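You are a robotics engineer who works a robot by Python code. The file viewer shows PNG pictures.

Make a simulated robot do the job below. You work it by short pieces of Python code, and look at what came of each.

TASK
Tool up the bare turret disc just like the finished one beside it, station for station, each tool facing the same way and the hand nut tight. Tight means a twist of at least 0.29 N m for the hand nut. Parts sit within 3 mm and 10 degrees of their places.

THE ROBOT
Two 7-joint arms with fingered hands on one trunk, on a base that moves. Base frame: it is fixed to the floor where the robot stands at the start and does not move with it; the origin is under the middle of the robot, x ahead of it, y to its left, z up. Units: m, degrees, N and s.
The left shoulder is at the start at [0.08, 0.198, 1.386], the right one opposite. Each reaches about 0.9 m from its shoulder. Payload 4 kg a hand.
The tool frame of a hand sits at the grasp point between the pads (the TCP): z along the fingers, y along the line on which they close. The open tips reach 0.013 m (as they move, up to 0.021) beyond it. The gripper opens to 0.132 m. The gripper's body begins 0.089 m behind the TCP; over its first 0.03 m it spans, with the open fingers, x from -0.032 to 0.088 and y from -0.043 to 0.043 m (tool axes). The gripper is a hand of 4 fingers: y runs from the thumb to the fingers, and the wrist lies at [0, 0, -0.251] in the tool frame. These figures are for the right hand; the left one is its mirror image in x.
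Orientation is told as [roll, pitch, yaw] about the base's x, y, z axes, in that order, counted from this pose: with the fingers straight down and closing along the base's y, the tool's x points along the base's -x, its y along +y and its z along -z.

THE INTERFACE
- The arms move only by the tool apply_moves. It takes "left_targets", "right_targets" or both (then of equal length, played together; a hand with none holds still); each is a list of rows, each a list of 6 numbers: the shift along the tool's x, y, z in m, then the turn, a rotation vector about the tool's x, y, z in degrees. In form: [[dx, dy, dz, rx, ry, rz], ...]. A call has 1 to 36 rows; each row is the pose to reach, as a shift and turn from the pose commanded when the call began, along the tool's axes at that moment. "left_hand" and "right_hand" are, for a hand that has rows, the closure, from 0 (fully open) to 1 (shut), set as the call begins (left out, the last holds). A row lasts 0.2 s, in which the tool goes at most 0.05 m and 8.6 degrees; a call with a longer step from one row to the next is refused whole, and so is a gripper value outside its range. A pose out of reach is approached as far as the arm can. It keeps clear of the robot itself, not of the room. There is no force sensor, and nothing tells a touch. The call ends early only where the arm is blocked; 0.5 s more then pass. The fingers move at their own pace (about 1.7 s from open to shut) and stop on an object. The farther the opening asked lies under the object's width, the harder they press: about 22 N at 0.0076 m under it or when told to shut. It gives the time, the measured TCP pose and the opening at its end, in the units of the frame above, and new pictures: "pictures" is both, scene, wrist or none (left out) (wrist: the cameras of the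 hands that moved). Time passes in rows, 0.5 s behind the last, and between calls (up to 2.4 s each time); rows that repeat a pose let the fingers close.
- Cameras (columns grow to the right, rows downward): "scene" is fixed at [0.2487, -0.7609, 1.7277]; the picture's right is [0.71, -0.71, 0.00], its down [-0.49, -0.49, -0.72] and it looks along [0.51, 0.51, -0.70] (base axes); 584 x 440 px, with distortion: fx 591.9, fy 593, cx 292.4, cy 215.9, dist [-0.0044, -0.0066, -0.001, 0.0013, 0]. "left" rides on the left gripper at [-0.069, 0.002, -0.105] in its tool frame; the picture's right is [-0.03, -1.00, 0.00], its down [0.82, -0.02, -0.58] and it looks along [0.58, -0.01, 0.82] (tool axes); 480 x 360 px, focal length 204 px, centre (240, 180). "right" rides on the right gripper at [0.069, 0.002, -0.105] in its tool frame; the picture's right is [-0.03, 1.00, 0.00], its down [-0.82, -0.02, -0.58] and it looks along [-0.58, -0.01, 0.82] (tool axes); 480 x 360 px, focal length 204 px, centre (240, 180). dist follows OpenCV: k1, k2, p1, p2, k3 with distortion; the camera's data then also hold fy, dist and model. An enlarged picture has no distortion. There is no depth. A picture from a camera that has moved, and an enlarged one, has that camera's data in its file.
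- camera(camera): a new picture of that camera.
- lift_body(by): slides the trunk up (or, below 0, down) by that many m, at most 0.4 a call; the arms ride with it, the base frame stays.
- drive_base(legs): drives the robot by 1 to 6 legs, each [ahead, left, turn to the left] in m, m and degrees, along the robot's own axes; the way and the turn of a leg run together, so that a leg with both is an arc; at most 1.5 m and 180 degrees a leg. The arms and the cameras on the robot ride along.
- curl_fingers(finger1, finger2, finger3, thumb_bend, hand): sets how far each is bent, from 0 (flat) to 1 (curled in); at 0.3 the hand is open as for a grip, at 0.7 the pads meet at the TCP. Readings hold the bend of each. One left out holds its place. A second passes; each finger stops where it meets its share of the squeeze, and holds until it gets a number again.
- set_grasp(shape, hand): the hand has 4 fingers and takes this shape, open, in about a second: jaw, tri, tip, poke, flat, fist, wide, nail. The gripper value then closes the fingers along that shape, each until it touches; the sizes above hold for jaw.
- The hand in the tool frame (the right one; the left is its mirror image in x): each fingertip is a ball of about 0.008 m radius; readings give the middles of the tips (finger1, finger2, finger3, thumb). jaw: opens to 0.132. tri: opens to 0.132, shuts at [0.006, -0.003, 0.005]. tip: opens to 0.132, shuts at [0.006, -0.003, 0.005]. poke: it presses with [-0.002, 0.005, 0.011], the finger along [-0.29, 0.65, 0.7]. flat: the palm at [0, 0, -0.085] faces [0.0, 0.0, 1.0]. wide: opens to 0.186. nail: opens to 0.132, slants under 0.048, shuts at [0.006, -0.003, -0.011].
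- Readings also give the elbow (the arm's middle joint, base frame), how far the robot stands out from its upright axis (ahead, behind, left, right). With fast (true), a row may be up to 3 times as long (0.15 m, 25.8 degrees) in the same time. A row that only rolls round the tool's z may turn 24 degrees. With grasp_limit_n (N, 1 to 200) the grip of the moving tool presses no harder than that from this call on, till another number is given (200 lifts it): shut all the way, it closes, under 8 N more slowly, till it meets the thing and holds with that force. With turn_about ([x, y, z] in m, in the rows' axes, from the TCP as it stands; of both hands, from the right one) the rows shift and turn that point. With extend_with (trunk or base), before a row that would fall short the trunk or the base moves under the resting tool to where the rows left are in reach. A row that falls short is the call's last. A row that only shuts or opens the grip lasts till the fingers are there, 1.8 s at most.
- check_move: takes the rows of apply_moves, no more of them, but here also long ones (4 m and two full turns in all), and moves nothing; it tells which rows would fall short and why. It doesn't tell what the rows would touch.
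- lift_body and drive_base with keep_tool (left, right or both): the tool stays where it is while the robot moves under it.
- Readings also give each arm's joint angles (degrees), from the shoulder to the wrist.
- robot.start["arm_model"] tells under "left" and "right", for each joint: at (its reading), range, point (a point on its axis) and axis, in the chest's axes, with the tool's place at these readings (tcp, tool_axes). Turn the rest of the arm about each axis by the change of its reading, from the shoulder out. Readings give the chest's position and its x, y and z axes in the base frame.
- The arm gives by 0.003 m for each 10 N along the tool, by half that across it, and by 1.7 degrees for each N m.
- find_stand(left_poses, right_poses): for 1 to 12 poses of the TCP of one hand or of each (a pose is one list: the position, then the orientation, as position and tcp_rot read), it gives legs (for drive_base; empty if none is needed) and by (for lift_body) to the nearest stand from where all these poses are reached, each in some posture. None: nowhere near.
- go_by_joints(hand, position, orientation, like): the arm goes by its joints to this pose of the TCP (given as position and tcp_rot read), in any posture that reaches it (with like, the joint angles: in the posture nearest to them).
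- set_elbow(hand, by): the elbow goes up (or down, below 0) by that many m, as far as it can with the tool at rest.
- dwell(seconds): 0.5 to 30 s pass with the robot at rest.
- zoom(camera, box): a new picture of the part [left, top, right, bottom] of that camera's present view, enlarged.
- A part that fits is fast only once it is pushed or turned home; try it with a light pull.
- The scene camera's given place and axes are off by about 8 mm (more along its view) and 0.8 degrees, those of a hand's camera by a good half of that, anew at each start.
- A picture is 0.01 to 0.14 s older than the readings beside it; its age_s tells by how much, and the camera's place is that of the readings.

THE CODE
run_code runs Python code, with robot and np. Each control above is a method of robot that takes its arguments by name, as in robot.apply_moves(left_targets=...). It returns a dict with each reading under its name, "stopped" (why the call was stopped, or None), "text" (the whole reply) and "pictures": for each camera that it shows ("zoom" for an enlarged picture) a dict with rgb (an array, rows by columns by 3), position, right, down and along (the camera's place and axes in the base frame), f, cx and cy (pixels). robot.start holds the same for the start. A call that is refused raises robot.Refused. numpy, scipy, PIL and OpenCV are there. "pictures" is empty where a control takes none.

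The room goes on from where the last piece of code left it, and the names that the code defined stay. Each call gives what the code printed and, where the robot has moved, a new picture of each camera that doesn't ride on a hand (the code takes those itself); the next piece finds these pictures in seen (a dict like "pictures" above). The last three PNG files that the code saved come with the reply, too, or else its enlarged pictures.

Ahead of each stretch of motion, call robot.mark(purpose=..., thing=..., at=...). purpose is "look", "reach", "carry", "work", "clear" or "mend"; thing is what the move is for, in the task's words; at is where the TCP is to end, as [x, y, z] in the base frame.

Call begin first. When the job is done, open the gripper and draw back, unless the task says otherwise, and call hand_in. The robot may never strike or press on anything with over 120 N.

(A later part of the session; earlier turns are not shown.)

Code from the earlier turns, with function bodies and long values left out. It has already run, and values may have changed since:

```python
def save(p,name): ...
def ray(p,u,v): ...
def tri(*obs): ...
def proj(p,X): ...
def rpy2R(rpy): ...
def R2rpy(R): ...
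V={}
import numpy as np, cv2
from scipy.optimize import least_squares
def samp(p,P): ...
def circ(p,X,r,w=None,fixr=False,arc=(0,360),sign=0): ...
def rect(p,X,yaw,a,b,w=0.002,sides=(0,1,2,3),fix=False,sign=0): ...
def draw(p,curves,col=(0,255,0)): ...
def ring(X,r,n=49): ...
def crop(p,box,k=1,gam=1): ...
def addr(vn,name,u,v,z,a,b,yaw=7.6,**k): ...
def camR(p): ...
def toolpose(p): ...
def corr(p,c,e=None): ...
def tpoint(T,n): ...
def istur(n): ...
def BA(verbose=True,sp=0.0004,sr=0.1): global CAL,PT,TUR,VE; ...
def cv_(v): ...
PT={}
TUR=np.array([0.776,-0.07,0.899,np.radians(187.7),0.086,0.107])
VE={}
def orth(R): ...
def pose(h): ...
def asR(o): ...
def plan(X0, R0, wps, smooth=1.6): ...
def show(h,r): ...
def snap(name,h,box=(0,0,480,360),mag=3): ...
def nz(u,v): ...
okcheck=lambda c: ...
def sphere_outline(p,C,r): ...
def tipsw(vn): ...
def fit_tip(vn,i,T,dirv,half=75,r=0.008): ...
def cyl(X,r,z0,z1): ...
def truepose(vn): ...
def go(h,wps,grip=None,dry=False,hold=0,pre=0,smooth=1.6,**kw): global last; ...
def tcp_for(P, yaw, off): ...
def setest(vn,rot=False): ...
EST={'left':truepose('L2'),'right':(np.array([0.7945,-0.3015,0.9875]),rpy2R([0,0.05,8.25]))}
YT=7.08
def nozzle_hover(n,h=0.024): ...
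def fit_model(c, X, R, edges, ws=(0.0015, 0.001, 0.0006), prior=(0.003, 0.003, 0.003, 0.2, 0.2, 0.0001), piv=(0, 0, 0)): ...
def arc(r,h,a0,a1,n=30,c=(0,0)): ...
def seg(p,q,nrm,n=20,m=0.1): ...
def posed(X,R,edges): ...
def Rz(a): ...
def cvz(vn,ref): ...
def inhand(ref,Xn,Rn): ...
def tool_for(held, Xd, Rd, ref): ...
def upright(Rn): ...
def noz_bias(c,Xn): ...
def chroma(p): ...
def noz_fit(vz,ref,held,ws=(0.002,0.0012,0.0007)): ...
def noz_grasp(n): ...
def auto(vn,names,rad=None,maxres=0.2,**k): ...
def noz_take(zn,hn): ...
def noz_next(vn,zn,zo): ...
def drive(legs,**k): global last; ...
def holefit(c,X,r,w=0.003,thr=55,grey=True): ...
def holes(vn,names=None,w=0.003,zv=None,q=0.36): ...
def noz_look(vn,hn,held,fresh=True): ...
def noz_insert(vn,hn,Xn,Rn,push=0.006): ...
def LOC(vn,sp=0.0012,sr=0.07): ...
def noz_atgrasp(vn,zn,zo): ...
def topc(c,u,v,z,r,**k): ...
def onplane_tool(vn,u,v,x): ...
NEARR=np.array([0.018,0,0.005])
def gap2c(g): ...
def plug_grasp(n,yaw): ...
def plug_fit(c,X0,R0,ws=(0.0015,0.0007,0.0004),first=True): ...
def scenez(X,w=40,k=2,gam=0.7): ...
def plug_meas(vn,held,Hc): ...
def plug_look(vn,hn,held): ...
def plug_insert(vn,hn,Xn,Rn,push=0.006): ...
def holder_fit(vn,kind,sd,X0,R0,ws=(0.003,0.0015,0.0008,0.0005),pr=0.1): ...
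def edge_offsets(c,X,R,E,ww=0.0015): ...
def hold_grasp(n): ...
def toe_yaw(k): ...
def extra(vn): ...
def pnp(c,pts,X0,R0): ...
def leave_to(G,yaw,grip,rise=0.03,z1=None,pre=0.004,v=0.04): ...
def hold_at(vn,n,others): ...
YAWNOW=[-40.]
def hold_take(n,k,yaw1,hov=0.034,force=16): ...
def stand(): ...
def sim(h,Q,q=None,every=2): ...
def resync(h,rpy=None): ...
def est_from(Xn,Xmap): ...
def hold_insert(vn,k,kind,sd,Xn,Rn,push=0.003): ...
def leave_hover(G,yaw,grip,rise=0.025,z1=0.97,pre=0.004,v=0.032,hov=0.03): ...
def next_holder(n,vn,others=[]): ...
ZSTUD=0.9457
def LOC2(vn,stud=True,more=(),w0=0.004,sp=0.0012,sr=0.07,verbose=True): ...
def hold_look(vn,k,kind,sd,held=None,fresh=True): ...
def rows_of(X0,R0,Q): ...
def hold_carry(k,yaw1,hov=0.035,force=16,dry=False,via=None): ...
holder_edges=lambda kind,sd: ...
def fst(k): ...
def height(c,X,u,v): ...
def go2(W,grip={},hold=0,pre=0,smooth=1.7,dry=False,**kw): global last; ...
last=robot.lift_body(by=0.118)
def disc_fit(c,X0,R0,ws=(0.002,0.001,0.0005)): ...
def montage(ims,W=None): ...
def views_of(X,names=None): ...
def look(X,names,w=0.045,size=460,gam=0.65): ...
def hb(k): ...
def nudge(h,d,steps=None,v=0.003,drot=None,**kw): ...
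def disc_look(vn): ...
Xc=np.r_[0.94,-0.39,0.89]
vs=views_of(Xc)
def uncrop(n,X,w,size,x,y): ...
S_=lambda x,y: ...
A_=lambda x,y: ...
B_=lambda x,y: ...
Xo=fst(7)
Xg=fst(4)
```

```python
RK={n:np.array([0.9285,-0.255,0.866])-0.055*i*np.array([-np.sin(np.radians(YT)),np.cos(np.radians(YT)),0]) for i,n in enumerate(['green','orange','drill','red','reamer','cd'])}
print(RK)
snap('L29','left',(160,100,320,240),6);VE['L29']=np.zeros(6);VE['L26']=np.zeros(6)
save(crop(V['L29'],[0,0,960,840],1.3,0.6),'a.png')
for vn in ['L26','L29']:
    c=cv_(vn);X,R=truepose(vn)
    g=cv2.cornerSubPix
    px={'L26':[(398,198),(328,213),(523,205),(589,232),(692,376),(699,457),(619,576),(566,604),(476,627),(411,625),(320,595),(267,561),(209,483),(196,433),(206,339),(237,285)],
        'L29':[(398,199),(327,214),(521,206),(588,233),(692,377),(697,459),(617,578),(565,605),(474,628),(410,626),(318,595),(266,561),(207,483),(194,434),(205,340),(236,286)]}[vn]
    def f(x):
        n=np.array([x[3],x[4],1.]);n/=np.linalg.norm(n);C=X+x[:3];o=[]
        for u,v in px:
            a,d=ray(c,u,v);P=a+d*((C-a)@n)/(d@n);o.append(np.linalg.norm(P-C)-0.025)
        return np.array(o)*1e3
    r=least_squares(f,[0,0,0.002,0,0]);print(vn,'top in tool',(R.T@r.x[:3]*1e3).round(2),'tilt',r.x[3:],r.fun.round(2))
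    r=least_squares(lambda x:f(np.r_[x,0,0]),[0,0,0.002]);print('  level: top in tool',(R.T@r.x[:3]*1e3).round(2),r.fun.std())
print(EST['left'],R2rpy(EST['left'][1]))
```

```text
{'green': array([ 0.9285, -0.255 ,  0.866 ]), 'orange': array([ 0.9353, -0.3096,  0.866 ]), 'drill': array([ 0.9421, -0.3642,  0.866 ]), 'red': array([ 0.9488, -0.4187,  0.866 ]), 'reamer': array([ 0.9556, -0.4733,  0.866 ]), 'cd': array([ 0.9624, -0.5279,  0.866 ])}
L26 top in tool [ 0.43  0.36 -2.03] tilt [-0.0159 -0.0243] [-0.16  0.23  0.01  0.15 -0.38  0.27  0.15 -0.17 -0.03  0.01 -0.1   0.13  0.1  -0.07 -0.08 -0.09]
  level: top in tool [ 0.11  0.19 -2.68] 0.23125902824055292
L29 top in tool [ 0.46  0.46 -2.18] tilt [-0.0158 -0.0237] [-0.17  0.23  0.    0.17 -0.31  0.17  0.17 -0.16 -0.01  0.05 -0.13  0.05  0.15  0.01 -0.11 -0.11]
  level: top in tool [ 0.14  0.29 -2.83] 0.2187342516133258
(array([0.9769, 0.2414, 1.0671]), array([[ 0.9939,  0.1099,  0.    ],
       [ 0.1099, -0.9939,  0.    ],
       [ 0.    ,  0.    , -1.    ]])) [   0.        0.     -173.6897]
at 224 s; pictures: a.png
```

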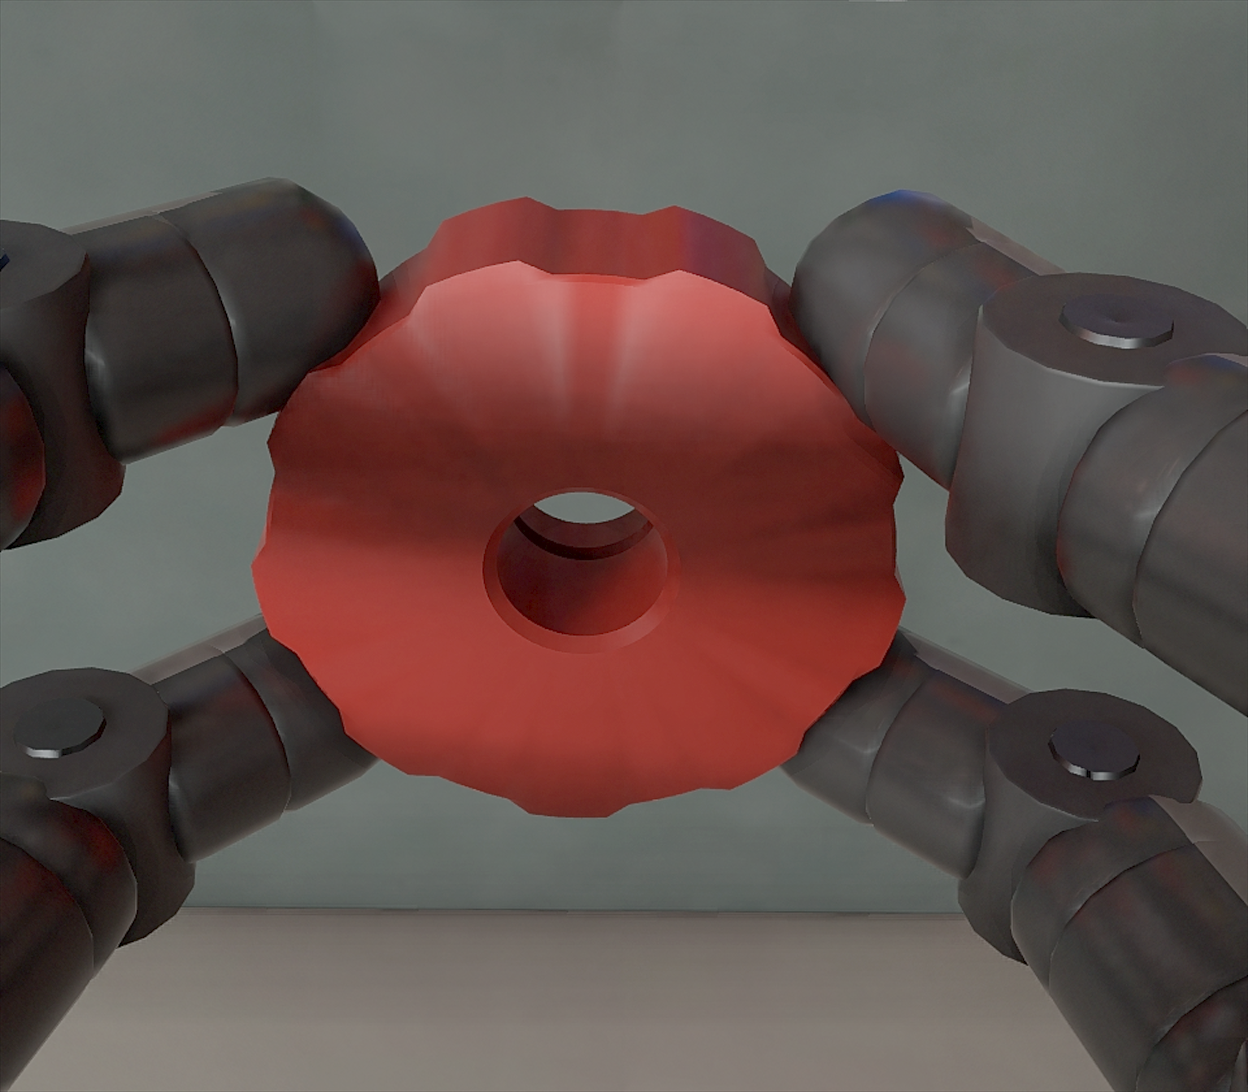

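```python
c=cv_('L29');X,R=truepose('L29')
P0=X+R@np.array([0.0001,0.0003,-0.0026]);print(circ(c,P0,0.0074,w=0.0005),P0)
X2,r,res=circ(c,P0,0.0074,w=0.0005);print((R.T@(X2-X)*1e3).round(2))
NH=np.array([0.0002,0.0003,0.0175])
yl=277.0
TL=np.r_[TUR[:2],ZSTUD+0.0065]-rpy2R([0,0,yl])@NH
L0=EST['left'][0]
WL=[(np.array([0.885,0.105,1.055]),186.3+0.45*(yl-186.3),0.03),(TL+[0.012,0.018,0.03],yl-4,0.03),(TL+[0,0,0.008],yl,0.016),(TL,yl,0.008)]
R0p=EST['right'][0];yr=97.08
GH=tcp_for(RK['green']+[0,0,0.016],yr,NEARR);print(GH)
GHh=GH+[0,0,0.062]
WR=[(R0p+[0,0,0.004],52,0.002),(R0p+[0,0,0.04],52,0.02),(R0p+[0.02,-0.028,0.058],56,0.03),(GHh+[-0.015,0.02,0.03],yr-4,0.034),(GHh,yr,0.02)]
Qs=go2({'left':WL,'right':WR},dry=True)
sim('left',Qs['left']);sim('right',Qs['right'])
print((np.linalg.norm(Qs['left'][:,:2]-Qs['right'][:,:2],axis=1)).round(2))
```

```text
(array([0.9785, 0.2434, 1.0674]), np.float64(0.007551930089556247), np.float64(1.2730694368540918e-05)) [0.9779 0.2433 1.0674]
[ 0.71  0.22 -2.6 ]
[ 0.9263 -0.2371  0.887 ]
17 rows every row is in reach
left fingertips at the last pose, as now bent (base frame): [[0.8, -0.077, 0.962], [0.796, -0.042, 0.961], [0.75, -0.047, 0.962], [0.756, -0.084, 0.962]]
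right fingertips at the last pose, as now bent (base frame): [[0.912, -0.256, 0.944], [0.911, -0.22, 0.944], [0.939, -0.216, 0.944], [0.945, -0.253, 0.944]]
   0 [0.972 0.234 1.066] [  4.  42.  26.  39. 130. 135.  36.] 0.0 j3pt [ 0.19   0.207 -0.125]
   2 [0.942 0.19  1.063] [  1.  30.  35.  47. 122. 145.  46.] 0.0 j3pt [ 0.161  0.199 -0.146]
   4 [0.91  0.142 1.058] [ -4.  19.  41.  54. 115. 154.  58.] 0.0 j3pt [ 0.133  0.194 -0.158]
   6 [0.879 0.095 1.051] [-10.  11.  45.  61. 108. 161.  71.] 0.0 j3pt [ 0.109  0.193 -0.165]
   8 [0.848 0.049 1.034] [-16.   5.  45.  68. 107. 163.  89.] 0.0 j3pt [ 0.091  0.194 -0.167]
   10 [0.818 0.003 1.017] [-22.   1.  43.  74. 107. 163. 110.] 0.0 j3pt [ 0.081  0.197 -0.168]
   12 [ 0.789 -0.04   1.   ] [-29.   1.  35.  82. 107. 163. 130.] 0.0 j3pt [ 0.08   0.197 -0.168]
   14 [ 0.775 -0.06   0.979] [-32.   3.  26.  87. 111. 158. 142.] 0.0 j3pt [ 0.086  0.193 -0.168]
   16 [ 0.774 -0.063  0.97 ] [-33.   4.  23.  88. 114. 155. 146.] 0.0 j3pt [ 0.088  0.192 -0.167]
   0 [ 0.773 -0.063  0.933] [-26. -12.  43.  75. 130. 135.  21.] 0.0 j3pt [ 0.047 -0.212 -0.164]
   2 [ 0.773 -0.063  0.942] [-26. -12.  45.  75. 128. 137.  20.] 0.0 j3pt [ 0.046 -0.213 -0.164]
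   4 [ 0.779 -0.072  0.976] [-25. -15.  53.  73. 123. 144.  12.] 0.0 j3pt [ 0.039 -0.215 -0.162]
   6 [ 0.816 -0.115  0.989] [-17. -14.  58.  67. 123. 144.  -6.] 0.0 j3pt [ 0.039 -0.209 -0.162]
   8 [ 0.862 -0.164  0.984] [ -8.  -9.  57.  60. 127. 139. -25.] 0.0 j3pt [ 0.053 -0.2   -0.166]
   10 [ 0.905 -0.211  0.977] [ -1.  -1.  54.  52. 131. 133. -42.] 0.0 j3pt [ 0.076 -0.197 -0.168]
   12 [ 0.924 -0.234  0.954] [  2.   4.  49.  48. 136. 126. -45.] 0.0 j3pt [ 0.09  -0.197 -0.167]
   14 [ 0.926 -0.237  0.949] [  3.   5.  48.  48. 136. 125. -46.] 0.0 j3pt [ 0.093 -0.197 -0.167]
   16 [ 0.926 -0.237  0.949] [  3.   5.  48.  48. 136. 125. -46.] 0.0 j3pt [ 0.093 -0.197 -0.167]
[0.36 0.33 0.3  0.28 0.25 0.23 0.22 0.21 0.21 0.22 0.23 0.24 0.24 0.24 0.23 0.23 0.23]
at 224 s; pictures: scene
```

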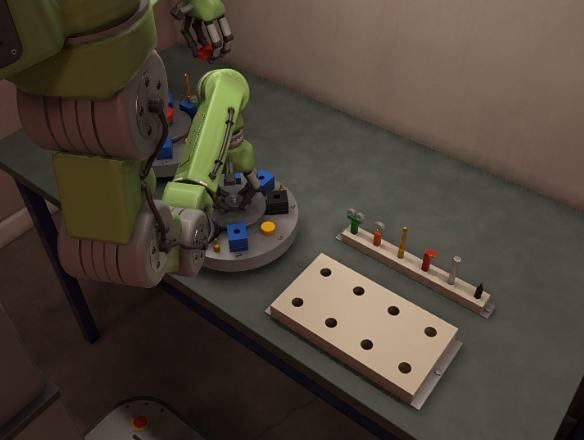

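```python
yl=287.0;NH=np.array([0.0004,0.0003,0.0173])
TL=np.r_[TUR[:2],ZSTUD+0.0065]-rpy2R([0,0,yl])@NH
WL=[(L0+[-0.004,-0.006,0],187,0.004),(np.array([0.885,0.105,1.055]),186.3+0.45*(yl-186.3),0.03),(TL+[0.012,0.018,0.03],yl-4,0.03),(TL+[0,0,0.008],yl,0.016),(TL,yl,0.008)]
robot.mark(purpose='carry',thing='hand nut to the stud (the right hand lets go of the clamp disc and goes to the tool rack)',at=[float(TL[0]),float(TL[1]),0.9512])
go2({'left':WL,'right':WR},grip={'right':gap2c(0.038)})
YAWNOW[0]=yr
snap('L30','left',(0,0,480,330),3);snap('L30z','left',(160,100,320,240),6)
snap('R32','right',(0,0,480,330),3);snap('R32z','right',(170,20,310,200),6)
save(crop(V['L30'],[0,0,1440,990],1,0.7),'a.png');save(crop(V['R32'],[0,0,1440,990],1,0.7),'b.png')
```

```text
t 228.9 left [ 0.7753 -0.0617  0.9674] [  0.01   0.26 -73.05] read [0.7756, -0.0623, 0.9656] gap 0.0321 stopped None
   tips [[-0.0174, 0.0229, 0.0037], [0.0179, 0.0235, 0.0052], [0.0183, -0.0229, 0.0038], [-0.0185, -0.0222, 0.0036]] q [-32.4, -1.2, 32.8, 79.9, 121.9, 145.1, 163.9]
   rows 19 cam-aim mm [ 1.7  1.2 -2.1] read-aim [ 2.   0.6 -3.9] chest z 1.4315
t 228.9 right [ 0.9262 -0.235   0.9468] [ 0.12 -0.09 97.18] read [0.9267, -0.2341, 0.948] gap 0.039 stopped None
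   tips [[0.019, 0.0269, 0.0053], [-0.0179, 0.0268, 0.0046], [-0.018, -0.0265, 0.0052], [0.0192, -0.0262, 0.0045]] q [2.1, 5.6, 44.7, 49.2, 137.2, 123.4, -44.6]
   rows 19 cam-aim mm [-0.1  2.2 -2.2] read-aim [ 0.4  3.  -1. ] chest z 1.4315
at 229 s; pictures: scene, a.png, b.png
```

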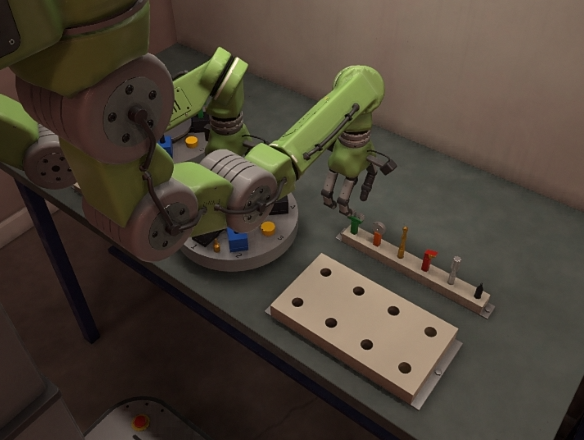

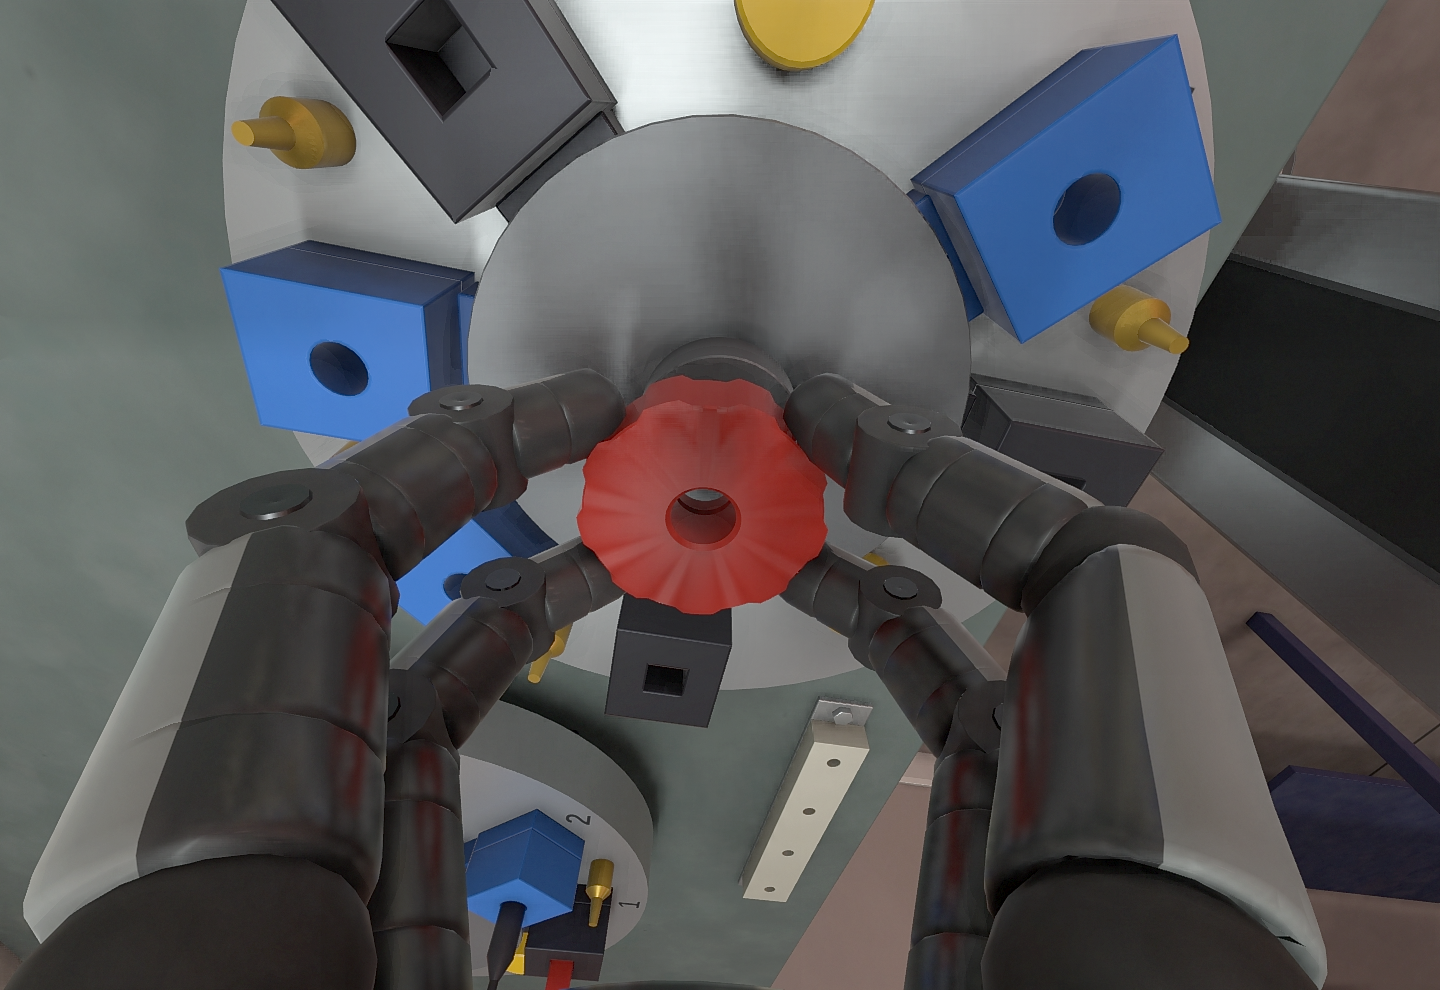

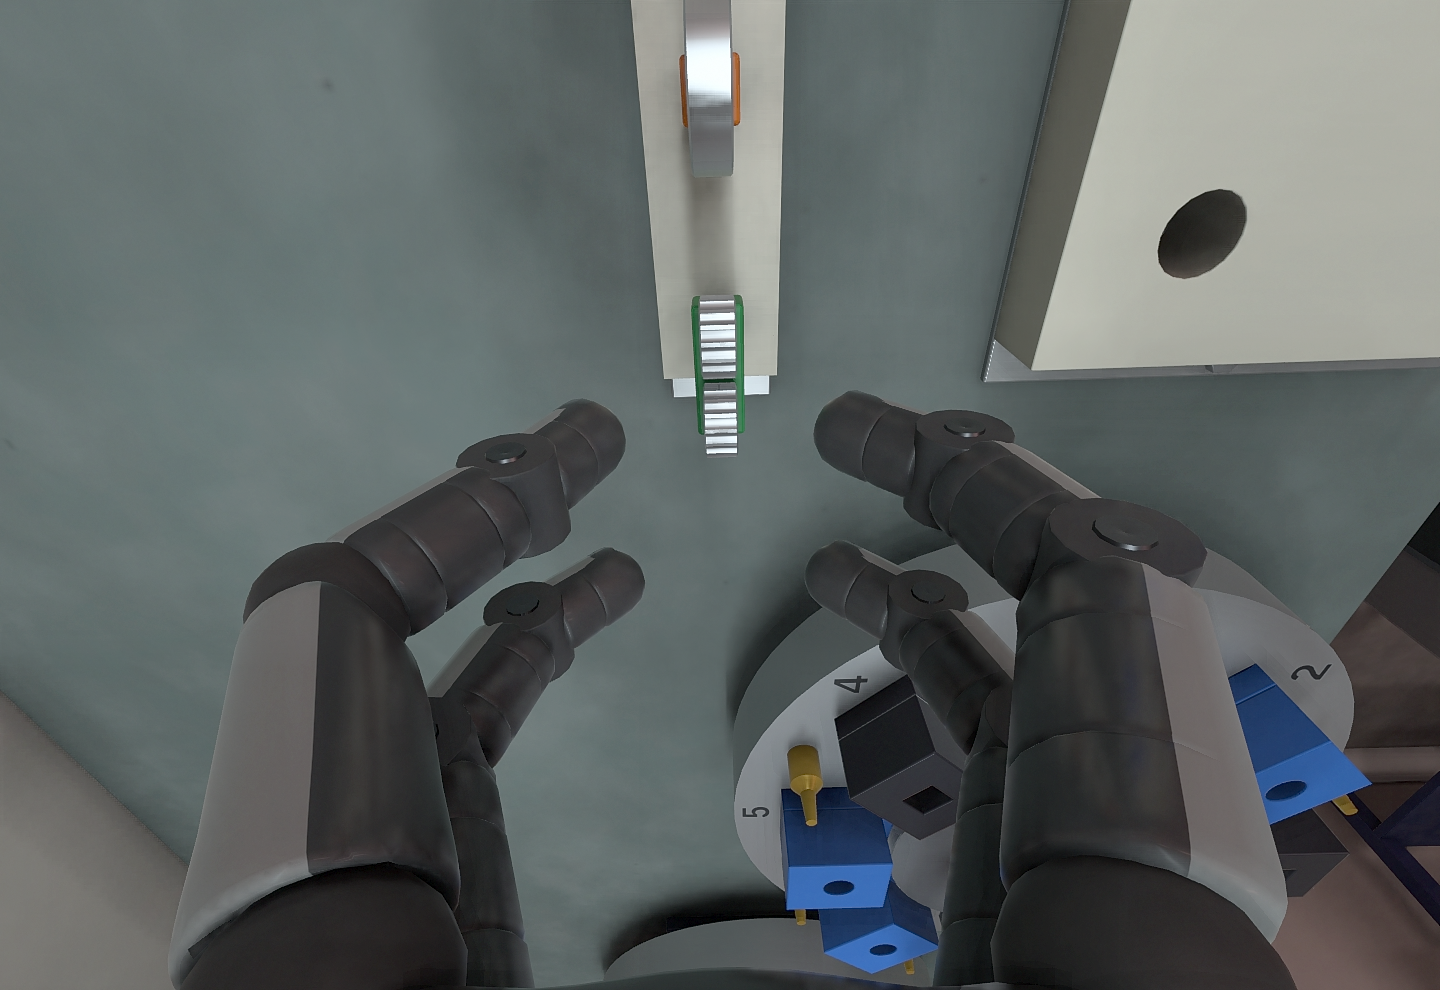

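```python
def nut_look(vn,fresh=True,ks=(2,5,4,7,6,1)):
    if fresh: snap(vn,'left',(0,0,480,330),3);snap(vn+'z','left',(160,100,320,240),6)
    LOC2(vn,stud=False);c=cv_(vn);o=[]
    for k in ks:
        P=PT[('B%d' if k in(2,5,6) else 'K%d')%k];uv=proj(c,ring(P,0.008))
        if uv.min()<5 or uv[:,0].max()>1435 or uv[:,1].max()>985: continue
        try:
            if k in (2,5,6): X2,r,res=circ(c,P,0.00633,w=0.0012)
            else: X2,yaw,a,b,res=rect(c,P,toe_yaw(k),0.00635,0.00635,w=0.0012);r=(a+b)/2
        except Exception as e: continue
        ok=res<1.2e-4 and abs(r-0.0064)<0.0003
        if ok: o.append(X2-P);print('  ',k,((X2-P)*1e3).round(2),round(r*1e3,2),round(res*1e3,3))
    cz=cvz(vn+'z',vn);X,R=truepose(vn)
    P0=X+R@np.array([0.0004,0.0003,-0.0022]);X2,r,res=circ(cz,P0,0.0075,w=0.0007)
    print('nut hole',X2,'r',round(r*1e3,2),round(res*1e3,3),'in tool',(R.T@(X2-X)*1e3).round(2),'off stud',((X2-np.r_[TUR[:2],ZSTUD])*1e3).round(2),'tcp',X,R2rpy(R).round(2))
    return X2,(np.mean(o,0) if o else np.zeros(3))
Xn,fo=nut_look('L30',False);print(fo*1e3)
c=cv_('L30');print(circ(c,np.r_[TUR[:2],0.9203],0.0643,w=0.002,arc=(200,370)))
cz=cvz('L30z','L30');save(draw(crop(cz,[0,0,960,840],1.3,0.6),[ring(Xn,0.0075),ring(np.r_[TUR[:2],ZSTUD],0.005),ring(np.r_[TUR[:2],0.9343],0.020)]),'a.png')
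```

```text
LOC2 L30 e [ 0.71  0.08 -0.93  0.   -0.01  0.  ] rim:111(-0.01)
   2 [ 0.47 -0.37  0.  ] 6.34 0.028
   5 [0.38 0.06 0.  ] 6.29 0.038
   7 [0.09 0.18 0.  ] 6.24 0.098
   6 [ 0.06 -0.04  0.  ] 6.33 0.101
   1 [-0.17  0.45  0.  ] 6.22 0.118
nut hole [ 0.7761 -0.0607  0.9687] r 7.56 0.011 in tool [ 0.92  0.33 -2.2 ] off stud [ 2.3   1.77 22.99] tcp [ 0.7761 -0.0616  0.9665] [  0.02   0.26 -73.05]
[0.1661 0.056  0.    ]
(array([ 0.7739, -0.0634,  0.9203]), np.float64(0.0639123257371174), np.float64(9.76237457493772e-05))
at 229 s; pictures: a.png
```

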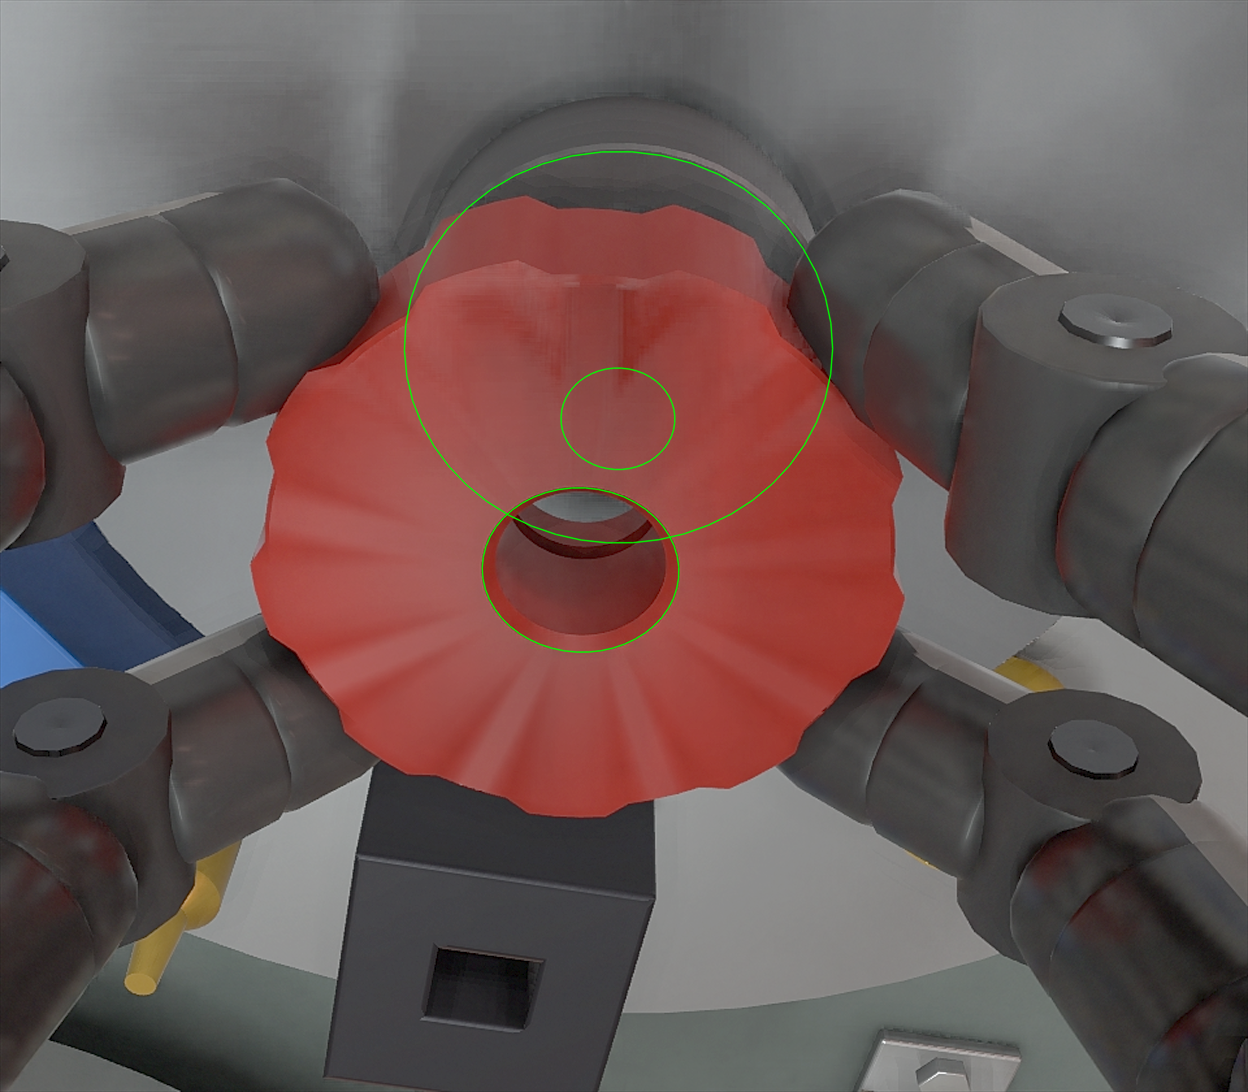

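```python
nudge('left',[-0.0023,-0.0012,-0.0085],steps=[[-0.0023,-0.0012,-0.0015]],v=0.003)
Xn,fo=nut_look('L31');print(fo*1e3,EST['left'][0])
cz=cvz('L31z','L31');save(draw(crop(cz,[0,0,960,840],1.3,0.6),[ring(Xn,0.0075),ring(np.r_[TUR[:2],ZSTUD],0.005),ring(np.r_[TUR[:2],0.9343],0.020)]),'a.png')
```

```text
t 231.0 left [ 0.7726 -0.0637  0.9586] [  0.     0.18 -73.05] read [0.7743, -0.064, 0.9581] gap 0.0321 stopped None
   tips [[-0.0174, 0.0229, 0.0037], [0.0179, 0.0235, 0.0052], [0.0183, -0.0229, 0.0038], [-0.0185, -0.0222, 0.0036]] q [-32.7, -0.9, 30.9, 80.5, 123.6, 143.1, 165.8]
   rows 4 cam-aim mm [ 1.2  0.4 -2.4] read-aim [ 3.   0.1 -2.9] chest z 1.4315
LOC2 L31 e [ 0.99  0.75 -0.44  0.    0.   -0.  ] rim:109(-0.01)
   2 [ 0.23 -0.27  0.  ] 6.33 0.031
   5 [0.3  0.14 0.  ] 6.31 0.035
   6 [0.15 0.08 0.  ] 6.23 0.056
nut hole [ 0.7737 -0.0619  0.9604] r 7.55 0.011 in tool [ 0.94  0.4  -2.2 ] off stud [-0.12  0.53 14.68] tcp [ 0.7736 -0.0629  0.9582] [ -0.     0.18 -73.05]
[ 0.2274 -0.017   0.    ] [ 0.7713 -0.0641  0.961 ]
at 231 s; pictures: scene, a.png
```

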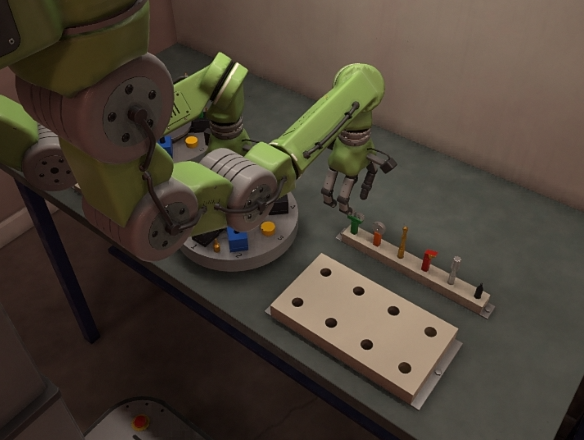

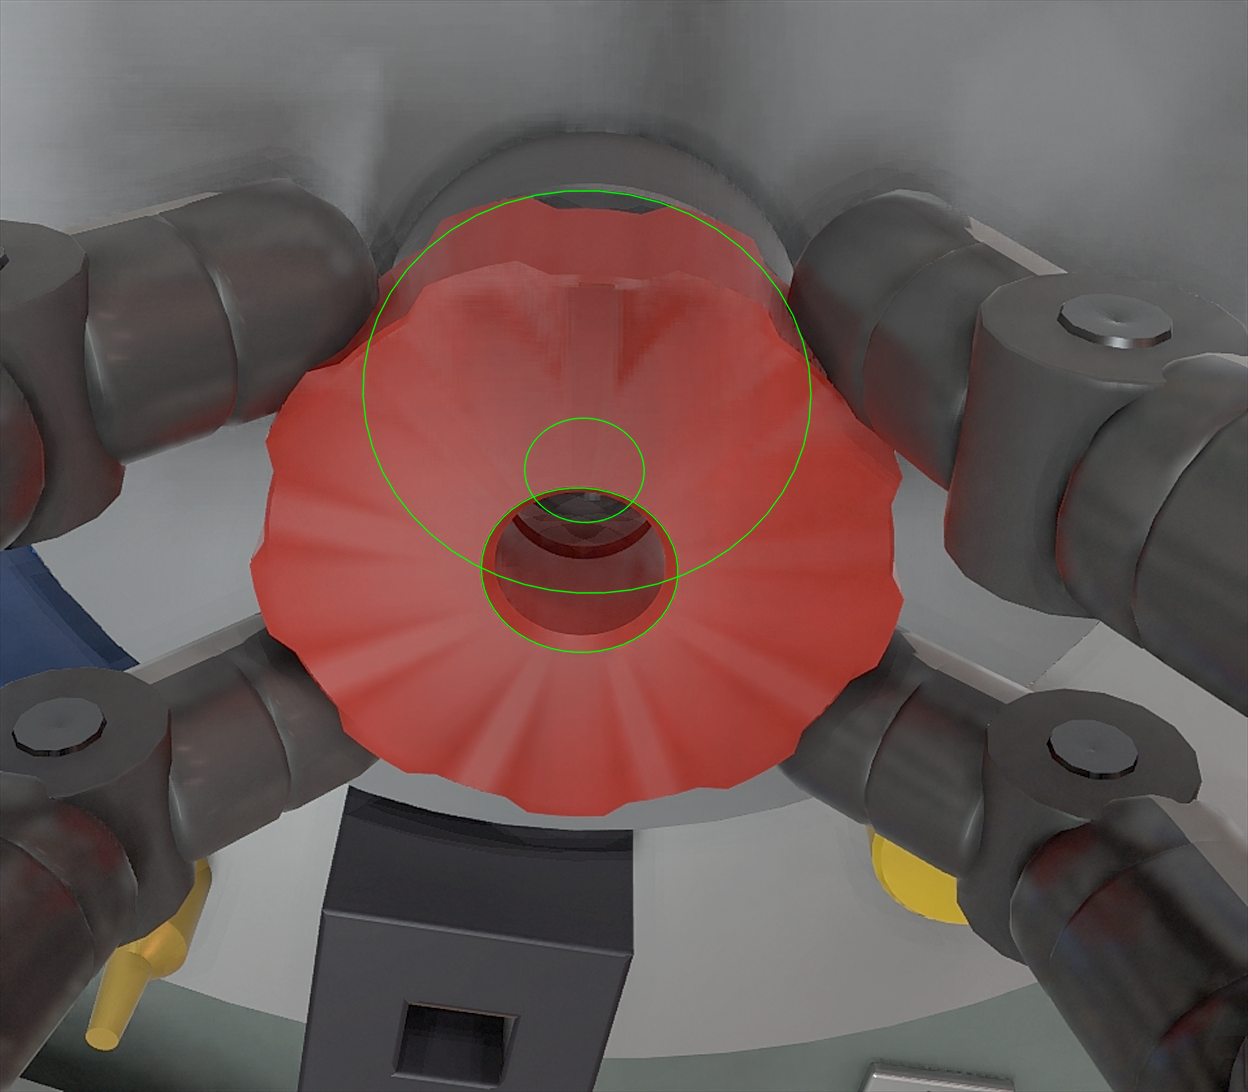

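```python
robot.mark(purpose='work',thing='hand nut (start it on the thread and screw it down)',at=[float(TUR[0]),float(TUR[1]),0.9512])
nudge('left',[0,0,-0.0045],v=0.0025)
Xn,fo=nut_look('L32');print(fo*1e3,EST['left'][0])
cz=cvz('L32z','L32');save(draw(crop(cz,[0,0,960,840],1.3,0.6),[ring(Xn,0.0075),ring(np.r_[TUR[:2],ZSTUD],0.005),ring(np.r_[TUR[:2],0.9343],0.020)]),'a.png')
```

```text
t 232.1 left [ 0.7737 -0.0637  0.9575] [  0.21   0.04 -73.04] read [0.7721, -0.0633, 0.9584] gap 0.0329 stopped None
   tips [[-0.0174, 0.0229, 0.0037], [0.0179, 0.0235, 0.0052], [0.0183, -0.0229, 0.0038], [-0.0185, -0.0222, 0.0036]] q [-32.7, -0.6, 30.4, 80.6, 124.1, 142.4, 166.3]
   rows 3 cam-aim mm [2.4 0.4 1. ] read-aim [0.8 0.8 1.9] chest z 1.4329
LOC2 L32 e [-0.02  0.75 -0.06  0.01  0.    0.  ] rim:108(-0.00)
   2 [ 0.34 -0.23  0.  ] 6.34 0.034
   5 [0.35 0.2  0.  ] 6.29 0.033
   6 [-0.12  0.37  0.  ] 6.49 0.113
nut hole [ 0.7737 -0.0614  0.9597] r 7.6 0.011 in tool [ 1.46  0.42 -2.2 ] off stud [-0.14  1.02 13.98] tcp [ 0.7737 -0.0629  0.9575] [  0.21   0.05 -73.04]
[0.1891 0.114  0.    ] [ 0.7713 -0.0641  0.9565]
at 232 s; pictures: scene, a.png
```

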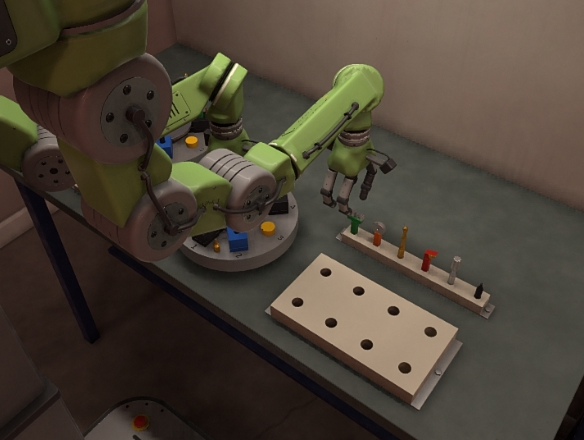

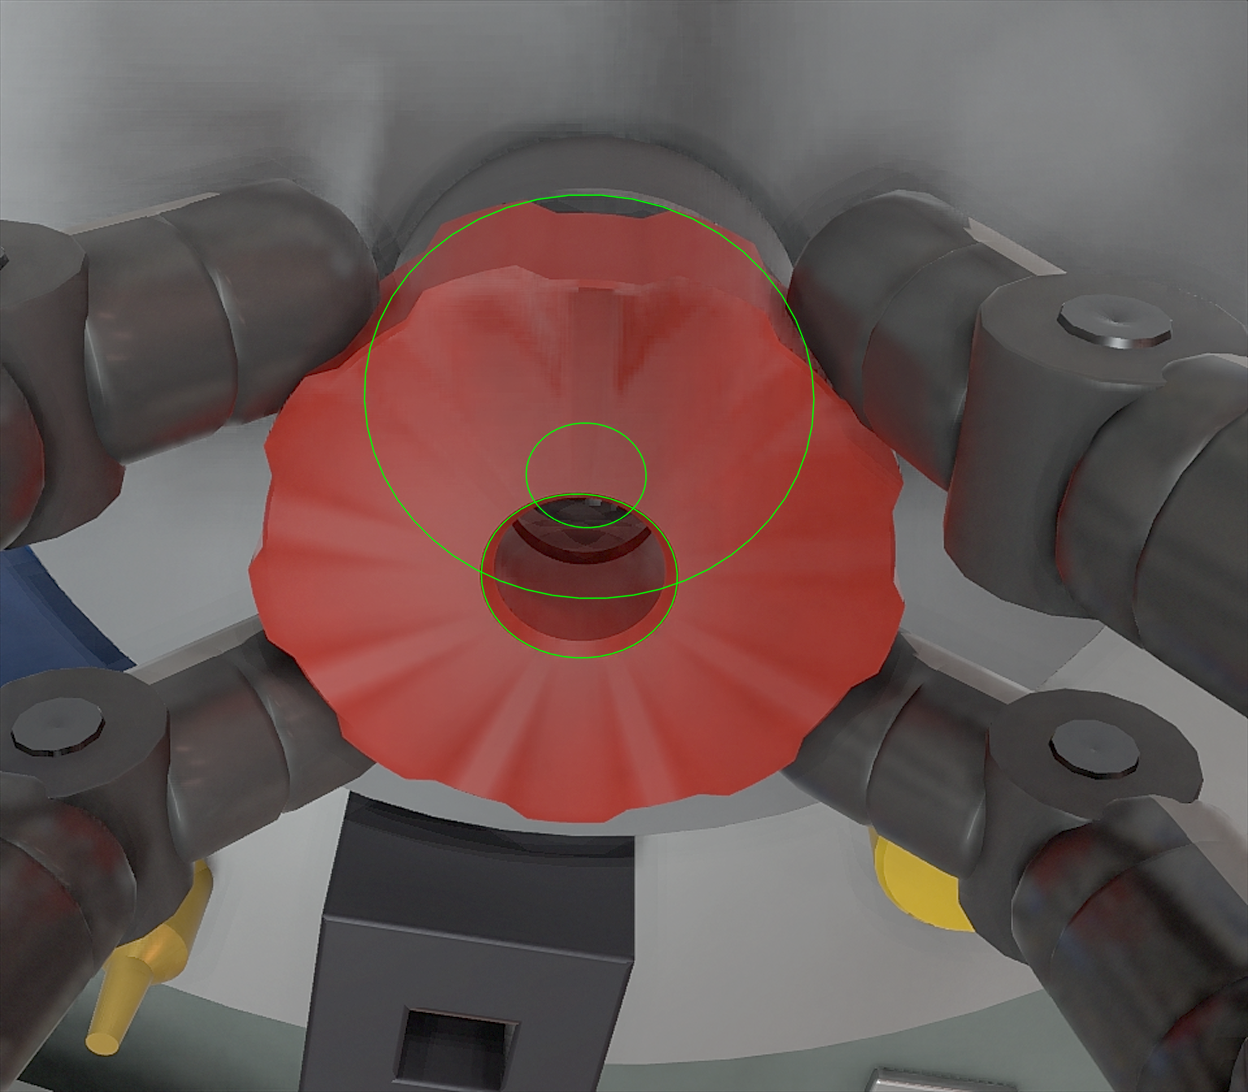

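```python
YL=[287.0]
def roll(deg,rate=23.0,dz=0.0,ramp=True,pre=0,hold=0,**kw):
    global last
    n=int(np.ceil(abs(deg)/rate))
    if ramp:
        w=np.r_[0.5,np.ones(max(n-1,0)),0.5]
    else: w=np.ones(n)
    s=np.r_[np.zeros(pre),np.cumsum(w)/w.sum(),np.ones(hold)]
    rows=[[0,0,float(dz*t),0,0,float(deg*t)] for t in s]
    ck=robot.check_move(left_targets=rows)
    assert okcheck(ck),ck['text']
    last=robot.apply_moves(left_targets=rows,**kw)
    YL[0]-=deg;EST['left']=(EST['left'][0]-[0,0,dz],rpy2R([0,0,YL[0]]))
    X,R=show('left',last);print('   rows',len(rows),'yaw lag',round((R2rpy(R)[2]-YL[0]+180)%360-180,2),round((last['left_tcp_rot'][2]-YL[0]+180)%360-180,2),'cam-aim',((X-EST['left'][0])*1e3).round(1))
roll(160)
Xn,fo=nut_look('L33');print(fo*1e3,EST['left'][0])
cz=cvz('L33z','L33');save(draw(crop(cz,[0,0,960,840],1.3,0.6),[ring(Xn,0.0075),ring(np.r_[TUR[:2],ZSTUD],0.005),ring(np.r_[TUR[:2],0.9343],0.020)]),'a.png')
```

```text
t 234.2 left [ 0.7729 -0.0628  0.9563] [ -0.54   0.24 126.92] read [0.7728, -0.063, 0.9573] gap 0.0329 stopped None
   tips [[-0.0174, 0.0229, 0.0037], [0.0179, 0.0235, 0.0052], [0.0183, -0.0229, 0.0038], [-0.0185, -0.0222, 0.0036]] q [-32.8, -11.3, 53.0, 62.8, 131.9, 131.2, 14.4]
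   rows 8 yaw lag -0.08 0.0 cam-aim [ 1.6  1.3 -0.2]
LOC2 L33 e [ 0.64  0.32  0.48  0.   -0.    0.  ] rim:103(-0.01)
   5 [ 0.3  -0.27  0.  ] 6.25 0.06
   6 [ 0.18 -0.12  0.  ] 6.33 0.037
nut hole [ 0.7741 -0.0636  0.959 ] r 7.6 0.012 in tool [ 1.21  0.12 -2.19] off stud [ 0.35 -1.12 13.3 ] tcp [ 0.7735 -0.0625  0.9568] [ -0.54   0.24 126.92]
[ 0.2412 -0.1959  0.    ] [ 0.7713 -0.0641  0.9565]
at 234 s; pictures: scene, a.png
```

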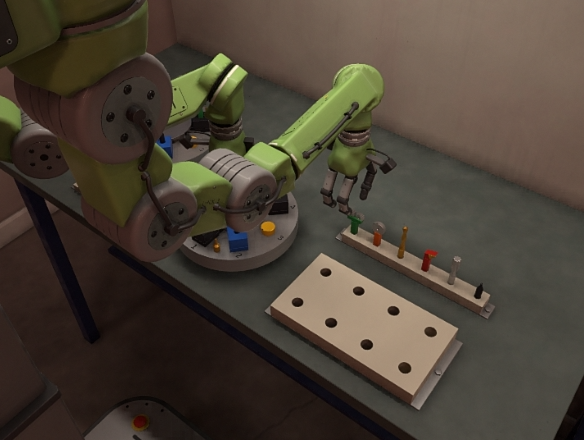

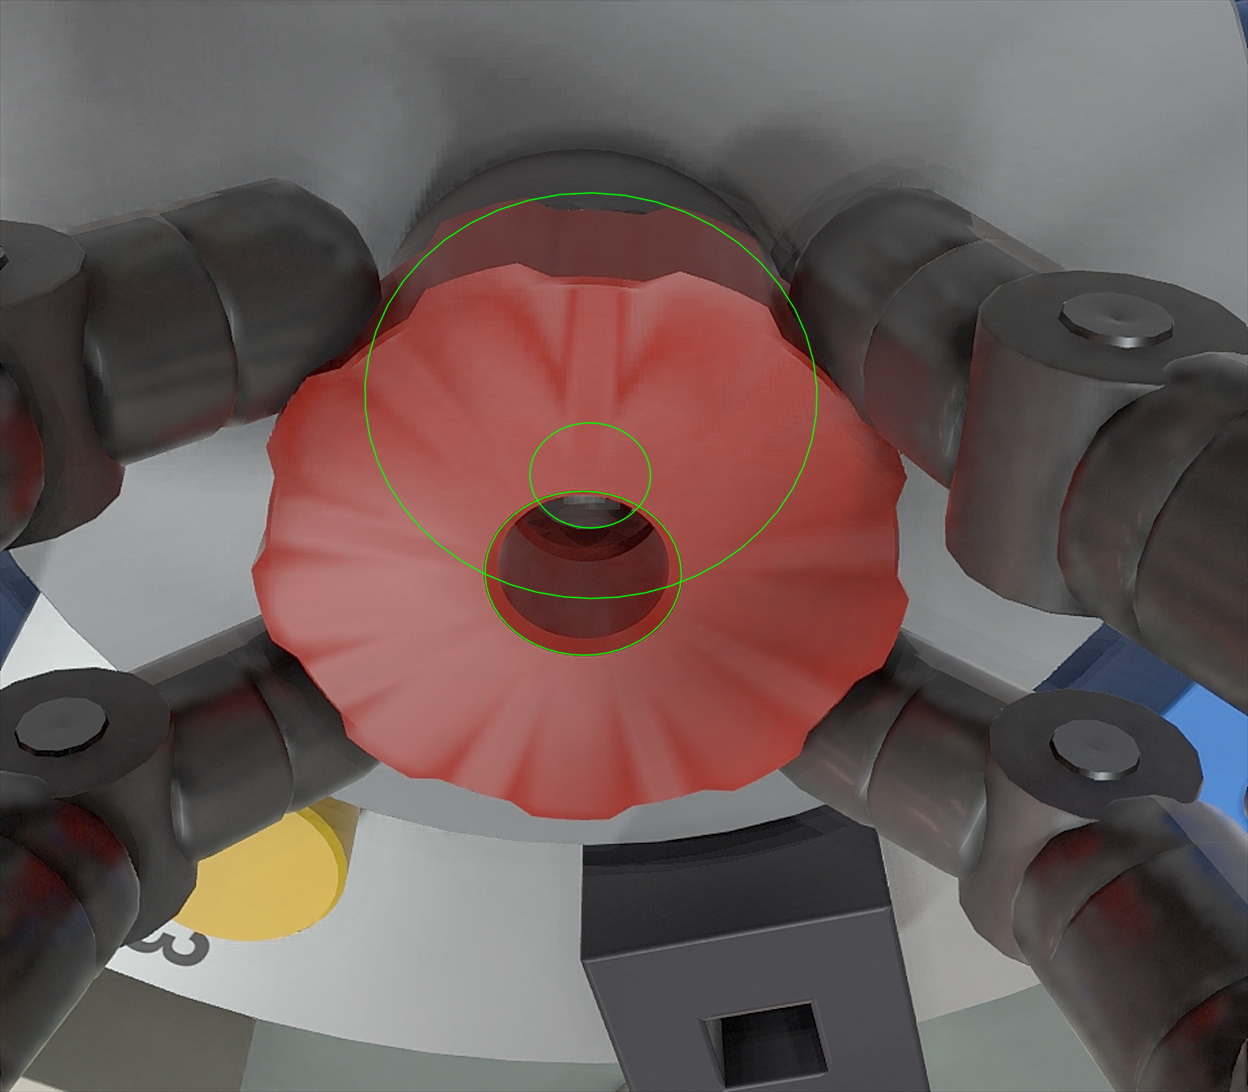

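```python
print(last["left joints allow a turn about the tool's z of"])
roll(180)
Xn,fo=nut_look('L34');print(fo*1e3,EST['left'][0]);print(last["left joints allow a turn about the tool's z of"])
cz=cvz('L34z','L34');save(draw(crop(cz,[0,0,960,840],1.3,0.6),[ring(Xn,0.0075),ring(np.r_[TUR[:2],ZSTUD],0.005),ring(np.r_[TUR[:2],0.9343],0.020)]),'a.png')
```

```text
[200.0, -170.0]
t 236.5 left [ 0.7738 -0.0625  0.9557] [  0.25  -0.02 -52.8 ] read [0.7729, -0.0635, 0.9553] gap 0.0323 stopped None
   tips [[-0.0174, 0.0229, 0.0037], [0.0179, 0.0235, 0.0052], [0.0183, -0.0229, 0.0038], [-0.0185, -0.0222, 0.0036]] q [-32.7, -19.7, 76.4, 39.2, 140.2, 117.6, -157.1]
   rows 9 yaw lag 0.2 0.3 cam-aim [ 2.4  1.6 -0.8]
LOC2 L34 e [ 0.05 -0.39  0.33  0.   -0.   -0.  ] rim:103(-0.01)
   2 [ 0.09 -0.08  0.  ] 6.31 0.037
   5 [ 0.42 -0.05  0.  ] 6.32 0.026
   7 [0.37 0.3  0.  ] 6.29 0.052
nut hole [ 0.7734 -0.0616  0.9582] r 7.6 0.013 in tool [ 1.26  0.42 -2.2 ] off stud [-0.41  0.8  12.5 ] tcp [ 0.7738 -0.0629  0.956 ] [  0.25  -0.02 -52.8 ]
[0.2919 0.0576 0.    ] [ 0.7713 -0.0641  0.9565]
[20.0, -350.0]
at 237 s; pictures: scene, a.png
```

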